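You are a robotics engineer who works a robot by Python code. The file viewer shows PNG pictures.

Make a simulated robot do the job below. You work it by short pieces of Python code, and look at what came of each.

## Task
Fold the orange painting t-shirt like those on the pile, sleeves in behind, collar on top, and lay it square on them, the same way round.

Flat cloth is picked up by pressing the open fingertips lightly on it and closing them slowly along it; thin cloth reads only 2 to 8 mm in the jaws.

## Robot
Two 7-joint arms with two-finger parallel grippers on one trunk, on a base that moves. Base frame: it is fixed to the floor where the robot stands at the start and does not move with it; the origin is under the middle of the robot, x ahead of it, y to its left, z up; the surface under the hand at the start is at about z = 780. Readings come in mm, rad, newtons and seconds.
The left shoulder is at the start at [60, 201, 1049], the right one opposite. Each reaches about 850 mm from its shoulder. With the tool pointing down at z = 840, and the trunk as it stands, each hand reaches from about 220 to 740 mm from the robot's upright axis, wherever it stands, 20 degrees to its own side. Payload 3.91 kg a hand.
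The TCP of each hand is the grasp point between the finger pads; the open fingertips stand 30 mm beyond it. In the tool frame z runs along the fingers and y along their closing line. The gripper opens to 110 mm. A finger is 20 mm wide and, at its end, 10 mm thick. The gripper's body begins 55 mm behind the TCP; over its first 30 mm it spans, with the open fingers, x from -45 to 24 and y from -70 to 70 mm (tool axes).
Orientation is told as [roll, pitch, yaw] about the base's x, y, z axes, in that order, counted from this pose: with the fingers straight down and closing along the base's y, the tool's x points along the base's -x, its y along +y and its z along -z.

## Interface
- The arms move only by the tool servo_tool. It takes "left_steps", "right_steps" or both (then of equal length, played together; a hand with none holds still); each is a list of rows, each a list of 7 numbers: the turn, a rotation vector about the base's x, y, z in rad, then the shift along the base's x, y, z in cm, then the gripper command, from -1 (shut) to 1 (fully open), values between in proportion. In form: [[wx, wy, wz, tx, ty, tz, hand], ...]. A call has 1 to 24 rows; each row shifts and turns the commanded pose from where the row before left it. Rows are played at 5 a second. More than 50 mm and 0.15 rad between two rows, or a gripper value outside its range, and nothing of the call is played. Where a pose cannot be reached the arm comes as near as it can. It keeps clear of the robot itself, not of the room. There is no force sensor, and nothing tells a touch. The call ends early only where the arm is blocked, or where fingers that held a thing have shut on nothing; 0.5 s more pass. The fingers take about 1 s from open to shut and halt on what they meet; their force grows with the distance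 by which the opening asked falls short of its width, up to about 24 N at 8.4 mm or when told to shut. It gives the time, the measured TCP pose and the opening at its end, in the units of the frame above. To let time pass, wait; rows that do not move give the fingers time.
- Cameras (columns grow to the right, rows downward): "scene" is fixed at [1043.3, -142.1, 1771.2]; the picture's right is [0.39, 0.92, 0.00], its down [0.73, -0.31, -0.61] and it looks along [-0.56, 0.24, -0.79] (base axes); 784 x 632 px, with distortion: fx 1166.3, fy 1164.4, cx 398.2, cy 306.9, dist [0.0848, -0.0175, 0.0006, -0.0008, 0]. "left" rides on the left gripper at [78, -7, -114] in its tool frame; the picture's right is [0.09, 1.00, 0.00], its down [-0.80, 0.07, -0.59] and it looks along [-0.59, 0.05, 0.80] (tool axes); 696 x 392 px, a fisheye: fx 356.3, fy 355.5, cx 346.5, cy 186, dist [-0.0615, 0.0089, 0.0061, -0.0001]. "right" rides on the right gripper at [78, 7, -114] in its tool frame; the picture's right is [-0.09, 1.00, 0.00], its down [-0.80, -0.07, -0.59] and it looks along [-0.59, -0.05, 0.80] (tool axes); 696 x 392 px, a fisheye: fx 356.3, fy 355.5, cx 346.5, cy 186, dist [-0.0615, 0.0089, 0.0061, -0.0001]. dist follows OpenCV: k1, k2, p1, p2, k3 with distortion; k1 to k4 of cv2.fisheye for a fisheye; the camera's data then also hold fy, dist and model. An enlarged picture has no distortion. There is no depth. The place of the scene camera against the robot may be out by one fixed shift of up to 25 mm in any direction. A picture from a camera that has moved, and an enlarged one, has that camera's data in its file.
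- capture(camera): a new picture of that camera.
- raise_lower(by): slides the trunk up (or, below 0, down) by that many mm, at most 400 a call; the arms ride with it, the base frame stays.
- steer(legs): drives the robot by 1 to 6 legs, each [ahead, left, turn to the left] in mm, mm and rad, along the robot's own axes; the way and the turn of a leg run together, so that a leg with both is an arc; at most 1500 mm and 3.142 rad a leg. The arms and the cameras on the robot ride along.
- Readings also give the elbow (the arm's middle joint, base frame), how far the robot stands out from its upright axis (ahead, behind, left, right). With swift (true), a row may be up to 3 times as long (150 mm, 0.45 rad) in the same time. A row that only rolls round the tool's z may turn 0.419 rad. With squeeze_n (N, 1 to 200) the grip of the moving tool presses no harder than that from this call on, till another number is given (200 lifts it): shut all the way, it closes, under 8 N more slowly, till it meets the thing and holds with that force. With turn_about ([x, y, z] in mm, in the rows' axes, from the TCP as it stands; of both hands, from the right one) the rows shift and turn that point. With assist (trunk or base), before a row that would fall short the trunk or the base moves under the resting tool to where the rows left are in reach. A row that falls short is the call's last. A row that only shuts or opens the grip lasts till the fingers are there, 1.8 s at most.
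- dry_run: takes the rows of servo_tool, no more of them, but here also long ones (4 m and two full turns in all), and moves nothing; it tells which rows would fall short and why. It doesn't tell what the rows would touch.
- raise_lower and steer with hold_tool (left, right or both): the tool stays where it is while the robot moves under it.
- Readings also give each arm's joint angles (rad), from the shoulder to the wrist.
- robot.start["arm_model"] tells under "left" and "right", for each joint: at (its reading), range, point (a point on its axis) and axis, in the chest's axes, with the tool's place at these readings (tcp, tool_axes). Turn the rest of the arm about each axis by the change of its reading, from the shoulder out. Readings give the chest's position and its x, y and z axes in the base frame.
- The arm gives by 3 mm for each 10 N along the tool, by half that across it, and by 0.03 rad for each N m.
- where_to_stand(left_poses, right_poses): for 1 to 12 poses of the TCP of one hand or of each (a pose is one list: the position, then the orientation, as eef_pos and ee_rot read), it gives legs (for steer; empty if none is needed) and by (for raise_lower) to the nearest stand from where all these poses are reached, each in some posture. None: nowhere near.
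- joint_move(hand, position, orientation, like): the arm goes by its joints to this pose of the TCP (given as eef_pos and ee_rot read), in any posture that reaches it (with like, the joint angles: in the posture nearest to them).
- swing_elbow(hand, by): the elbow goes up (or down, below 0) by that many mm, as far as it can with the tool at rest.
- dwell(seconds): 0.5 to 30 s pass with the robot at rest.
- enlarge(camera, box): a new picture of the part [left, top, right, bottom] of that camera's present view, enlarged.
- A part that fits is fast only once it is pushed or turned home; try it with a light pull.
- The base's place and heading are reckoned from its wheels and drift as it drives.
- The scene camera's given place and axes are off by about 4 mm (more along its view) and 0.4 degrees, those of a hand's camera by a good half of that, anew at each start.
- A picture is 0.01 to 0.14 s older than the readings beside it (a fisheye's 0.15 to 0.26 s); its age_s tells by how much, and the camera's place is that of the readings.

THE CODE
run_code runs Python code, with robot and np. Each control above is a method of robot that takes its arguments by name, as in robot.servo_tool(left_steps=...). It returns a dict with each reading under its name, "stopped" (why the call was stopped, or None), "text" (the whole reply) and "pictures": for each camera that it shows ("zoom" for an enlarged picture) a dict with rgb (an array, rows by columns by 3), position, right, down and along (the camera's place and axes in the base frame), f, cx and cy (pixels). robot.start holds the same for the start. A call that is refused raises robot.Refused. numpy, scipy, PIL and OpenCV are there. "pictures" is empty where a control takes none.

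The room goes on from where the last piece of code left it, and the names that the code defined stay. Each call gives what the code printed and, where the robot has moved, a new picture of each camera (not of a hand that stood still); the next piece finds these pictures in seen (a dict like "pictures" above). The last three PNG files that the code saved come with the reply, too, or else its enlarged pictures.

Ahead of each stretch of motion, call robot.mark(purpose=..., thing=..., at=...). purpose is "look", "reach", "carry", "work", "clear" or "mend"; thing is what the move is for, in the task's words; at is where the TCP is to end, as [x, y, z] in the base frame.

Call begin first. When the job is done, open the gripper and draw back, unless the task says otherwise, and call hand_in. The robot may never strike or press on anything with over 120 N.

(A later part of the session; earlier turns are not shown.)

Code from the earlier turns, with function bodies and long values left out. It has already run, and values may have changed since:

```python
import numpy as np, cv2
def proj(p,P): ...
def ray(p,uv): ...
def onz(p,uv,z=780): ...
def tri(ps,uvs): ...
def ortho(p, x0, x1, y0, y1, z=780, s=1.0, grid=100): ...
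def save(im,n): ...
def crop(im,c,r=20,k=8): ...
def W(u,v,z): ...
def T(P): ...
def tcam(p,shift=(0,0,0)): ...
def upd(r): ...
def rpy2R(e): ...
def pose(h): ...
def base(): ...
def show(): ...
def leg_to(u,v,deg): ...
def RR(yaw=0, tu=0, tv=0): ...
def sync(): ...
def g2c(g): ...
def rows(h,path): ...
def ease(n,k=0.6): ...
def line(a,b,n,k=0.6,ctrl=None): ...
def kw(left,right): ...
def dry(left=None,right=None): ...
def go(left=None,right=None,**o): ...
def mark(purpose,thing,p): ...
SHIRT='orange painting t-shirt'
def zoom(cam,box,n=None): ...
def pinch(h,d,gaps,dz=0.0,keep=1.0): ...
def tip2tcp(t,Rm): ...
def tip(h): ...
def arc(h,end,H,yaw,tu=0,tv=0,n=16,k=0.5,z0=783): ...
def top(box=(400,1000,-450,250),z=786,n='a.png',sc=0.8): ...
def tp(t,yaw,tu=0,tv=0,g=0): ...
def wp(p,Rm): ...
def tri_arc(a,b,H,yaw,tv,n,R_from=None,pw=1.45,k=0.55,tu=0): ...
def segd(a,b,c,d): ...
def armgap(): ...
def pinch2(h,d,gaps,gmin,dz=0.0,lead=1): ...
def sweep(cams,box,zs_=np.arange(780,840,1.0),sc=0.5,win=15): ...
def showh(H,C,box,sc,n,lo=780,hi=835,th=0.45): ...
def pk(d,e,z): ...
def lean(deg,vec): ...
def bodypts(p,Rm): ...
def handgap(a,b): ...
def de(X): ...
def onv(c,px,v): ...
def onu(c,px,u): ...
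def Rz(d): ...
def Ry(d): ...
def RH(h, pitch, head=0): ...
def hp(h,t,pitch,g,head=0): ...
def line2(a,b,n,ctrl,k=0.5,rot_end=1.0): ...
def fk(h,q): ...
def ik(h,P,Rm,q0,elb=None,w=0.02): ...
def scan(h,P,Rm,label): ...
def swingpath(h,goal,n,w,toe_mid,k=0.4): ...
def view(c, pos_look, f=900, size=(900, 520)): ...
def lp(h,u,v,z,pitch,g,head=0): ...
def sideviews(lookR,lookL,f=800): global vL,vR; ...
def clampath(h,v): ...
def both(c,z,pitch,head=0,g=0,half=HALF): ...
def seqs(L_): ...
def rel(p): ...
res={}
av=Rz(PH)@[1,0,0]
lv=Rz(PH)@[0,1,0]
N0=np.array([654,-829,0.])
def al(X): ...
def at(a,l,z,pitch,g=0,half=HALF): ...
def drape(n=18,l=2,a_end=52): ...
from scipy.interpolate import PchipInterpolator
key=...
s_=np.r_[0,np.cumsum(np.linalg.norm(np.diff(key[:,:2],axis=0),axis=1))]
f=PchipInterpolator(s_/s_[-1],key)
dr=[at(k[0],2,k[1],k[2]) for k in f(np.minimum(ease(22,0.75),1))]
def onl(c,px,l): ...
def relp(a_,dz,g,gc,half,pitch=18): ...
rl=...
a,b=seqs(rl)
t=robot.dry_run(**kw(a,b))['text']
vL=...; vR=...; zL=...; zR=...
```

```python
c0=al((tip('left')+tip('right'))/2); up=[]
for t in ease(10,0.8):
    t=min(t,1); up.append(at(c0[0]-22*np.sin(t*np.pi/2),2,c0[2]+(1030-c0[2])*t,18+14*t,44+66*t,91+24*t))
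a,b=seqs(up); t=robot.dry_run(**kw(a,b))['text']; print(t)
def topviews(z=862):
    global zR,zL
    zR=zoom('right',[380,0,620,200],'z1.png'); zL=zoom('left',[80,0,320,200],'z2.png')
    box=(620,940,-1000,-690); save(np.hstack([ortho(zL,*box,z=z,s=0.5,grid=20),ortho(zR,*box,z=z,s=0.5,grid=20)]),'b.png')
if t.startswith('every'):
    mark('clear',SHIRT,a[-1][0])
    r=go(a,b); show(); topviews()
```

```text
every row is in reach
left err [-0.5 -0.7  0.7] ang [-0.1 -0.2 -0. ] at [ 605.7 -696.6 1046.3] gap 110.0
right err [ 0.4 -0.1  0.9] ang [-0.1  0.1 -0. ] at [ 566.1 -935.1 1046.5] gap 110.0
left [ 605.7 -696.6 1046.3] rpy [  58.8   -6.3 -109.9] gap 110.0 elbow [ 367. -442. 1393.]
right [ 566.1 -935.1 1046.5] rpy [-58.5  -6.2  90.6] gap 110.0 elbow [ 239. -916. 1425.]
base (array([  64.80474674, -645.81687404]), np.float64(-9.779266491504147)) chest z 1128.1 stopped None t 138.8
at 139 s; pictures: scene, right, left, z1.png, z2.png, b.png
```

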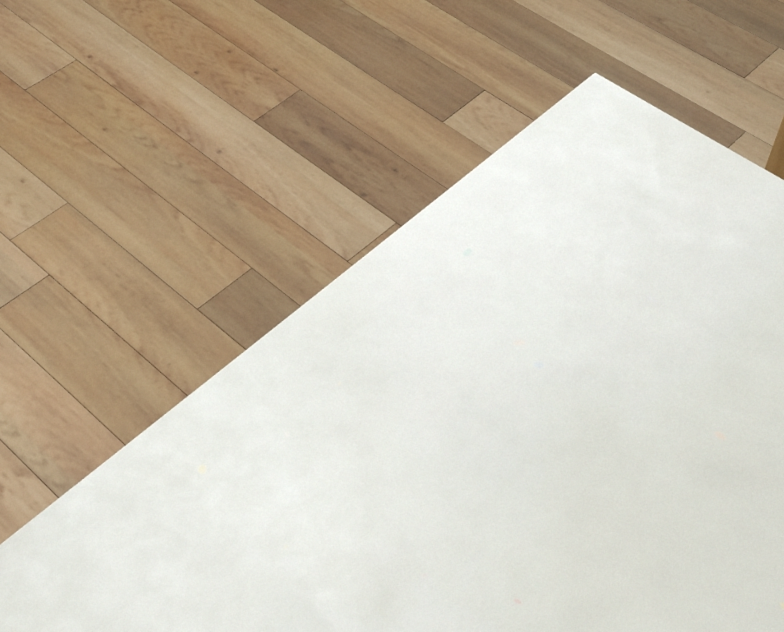

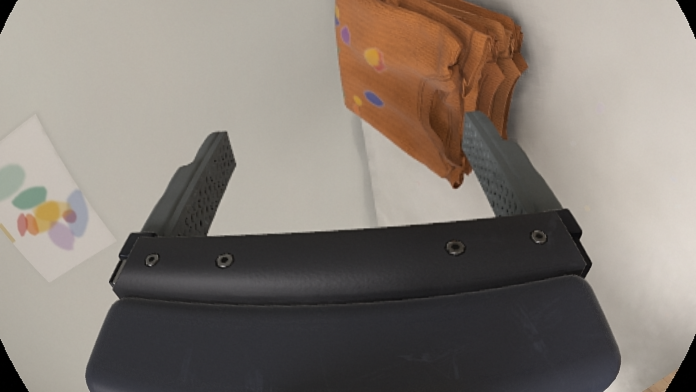

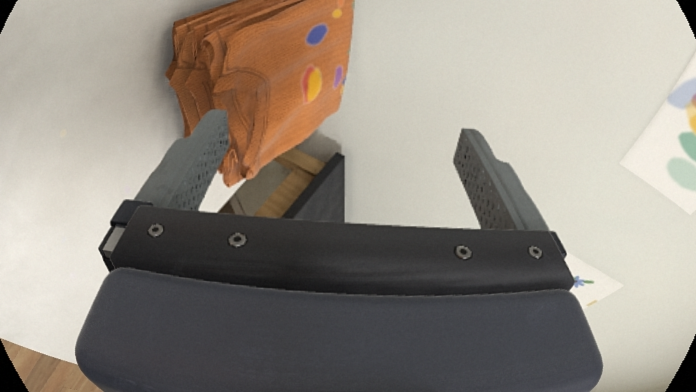

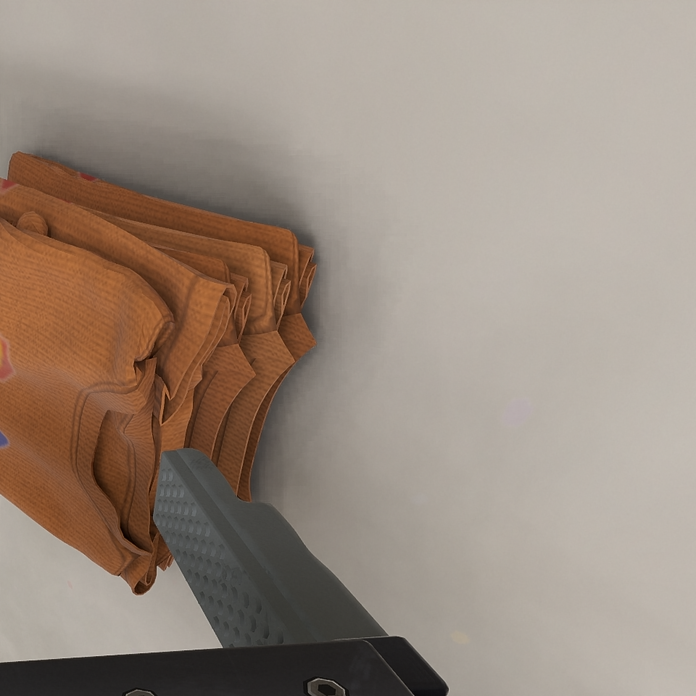

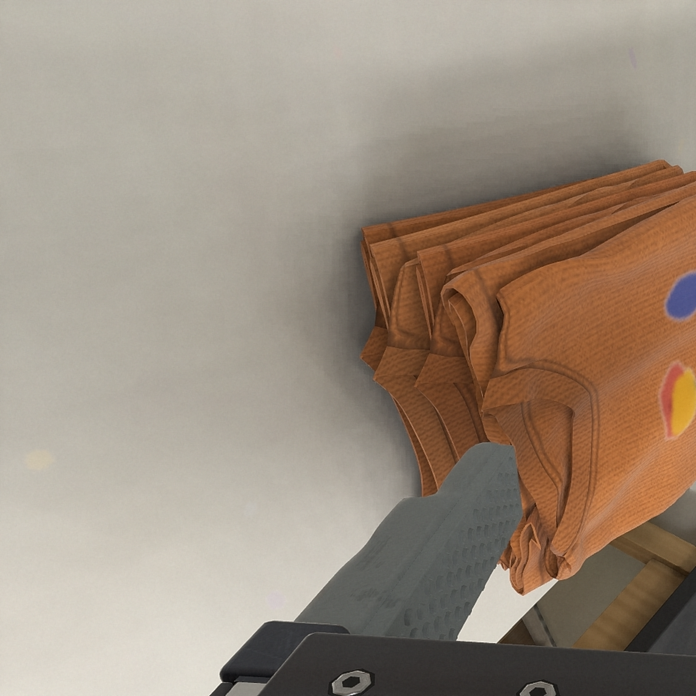

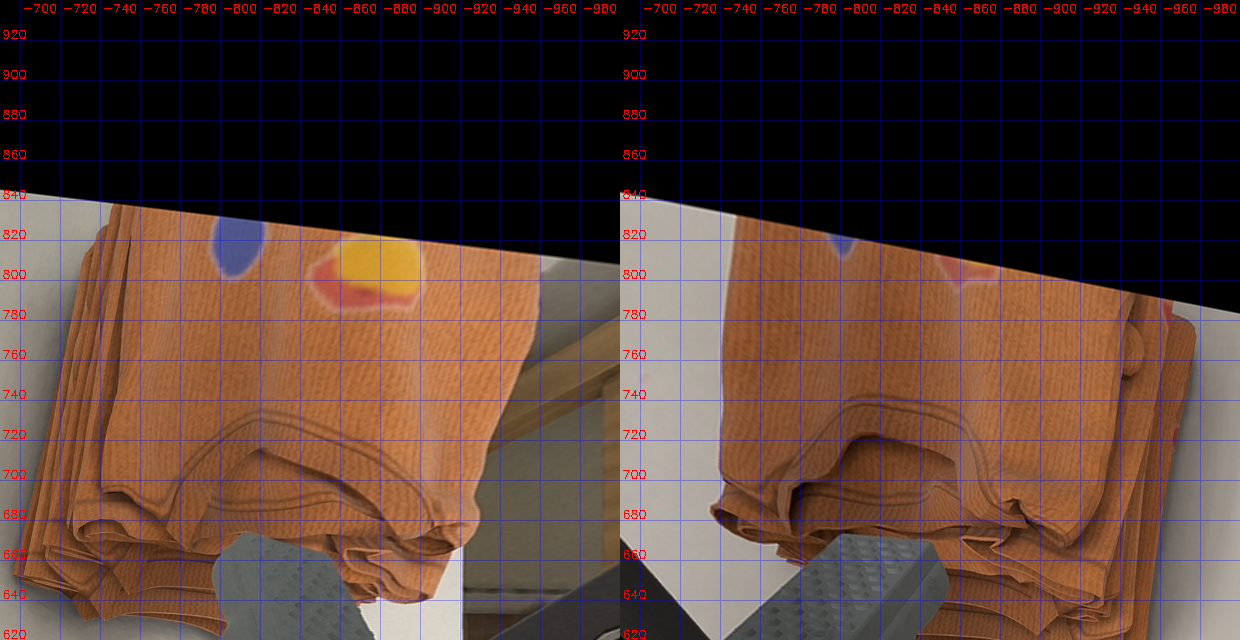

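```python
P24=dict(seen); r24=tcam(seen['right']); l24=tcam(seen['left'])
zR2=zoom('right',[325,0,535,195]); zL2=zoom('left',[160,0,365,195])
vR=view(zR2,N0+110*av+[0,0,845],1150,(900,640)); vL=view(zL2,N0+110*av+[0,0,845],1150,(900,640)); save(vR['rgb'],'z1.png'); save(vL['rgb'],'z2.png')
for k,a,b in[('blue',(317,35),(374,98)),('purple',(339,76),(346,35)),('yellow',(312,84),(374,59)),('small yel',(337,13),(357,101))]:
    X,e=tri([l24,r24],[a,b]); print(k,al(X),np.round(e,1))
for k,a,b in[('hem L',(441,292),(137,594)),('hem R',(524,595),(224,284)),('neck L',(481,413),(150,556)),('front neck',(572,408),(96,478))]:
    X,e=tri([zL,zR],[a,b]); print(k,al(X),np.round(e,1))
print('pile neck tips now',al(onz(zL,[(415,387)],827.7)[0]),al(onz(zR,[(256,374)],828)[0]),al(onz(zL,[(374,380)],808.8)[0]),al(onz(zR,[(316,345)],789.2)[0]),'before',al(res['n1L']),al([645.5,-882,828]),al(res['n2L']),al(res['n3R']))
box=(620,940,-1000,-690); save(np.hstack([ortho(zL2,*box,z=862,s=0.5,grid=20),ortho(zR2,*box,z=862,s=0.5,grid=20)]),'b.png')
```

```text
blue [162.4  48.2 865.4] [3.1 3.1]
purple [210.6 -30.5 870.5] [2.7 2.7]
yellow [152.9 -16.4 868.5] [3.6 3.6]
small yel [196.   69.  870.2] [4. 4.]
hem L [  9.4  98.1 857.6] [5.6 5.6]
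hem R [ 12.2 -96.7 849.4] [1.8 1.8]
neck L [  2.6  49.5 868. ] [2.6 2.6]
front neck [ 55.6  25.1 866.9] [0.8 0.8]
pile neck tips now [ -3.5  48.9 827.7] [ 2.00e-01 -5.22e+01  8.28e+02] [-11.1  48.5 808.8] [ -2.8 -54.2 789.2] before [-1.000e-01  5.380e+01  8.277e+02] [ 5.00e-01 -5.37e+01  8.28e+02] [ -8.4  50.9 808.8] [ -3.2 -53.3 789.2]
at 139 s; pictures: z1.png, z2.png, b.png
```

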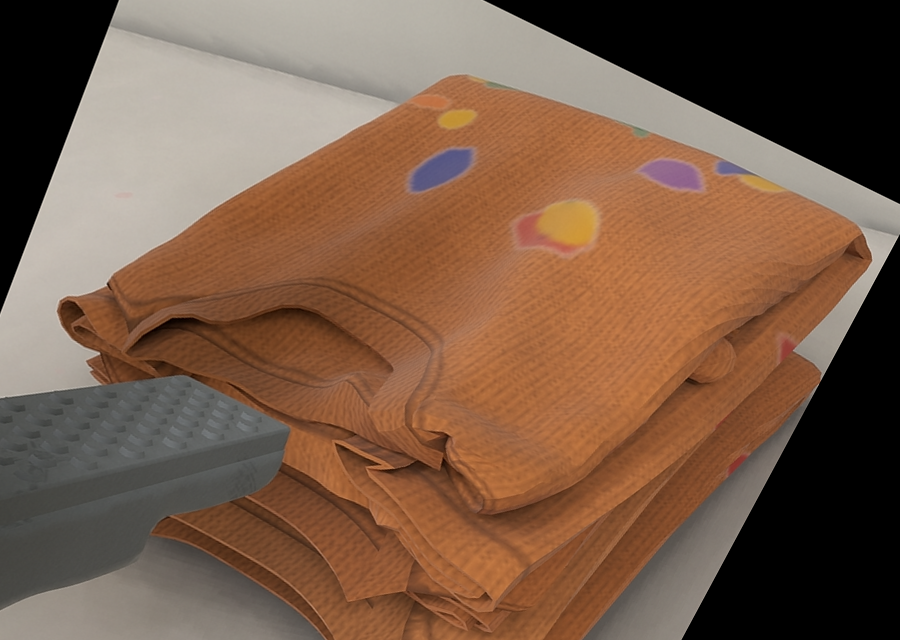

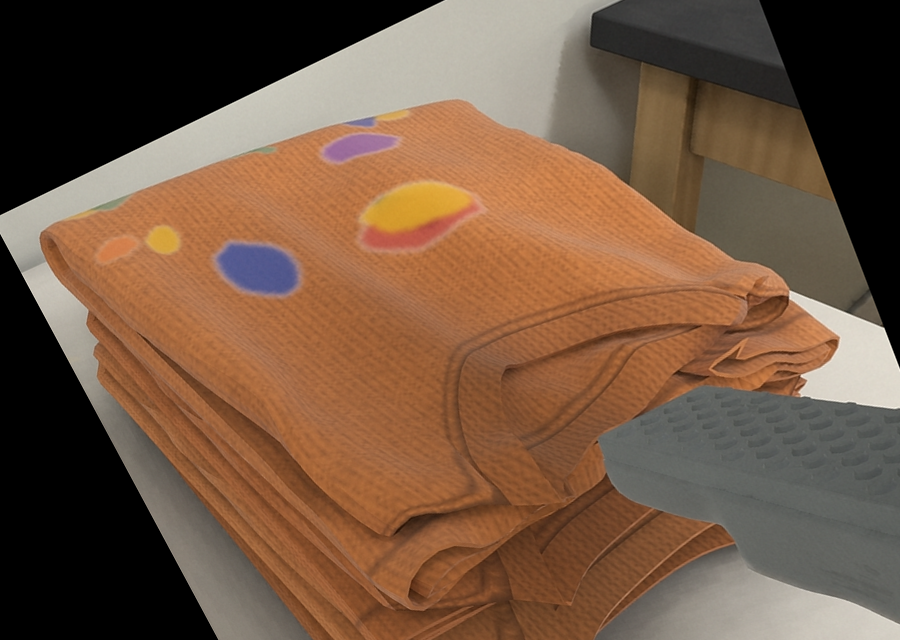

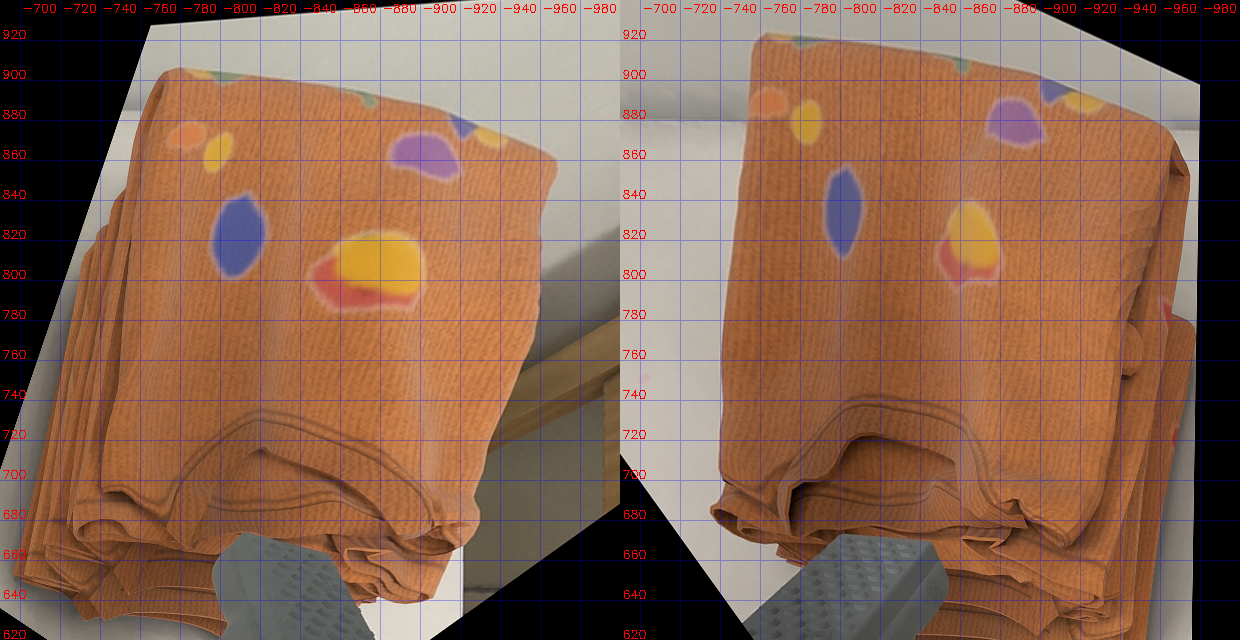

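Request:
hand_in()

```text
Handed in.
```

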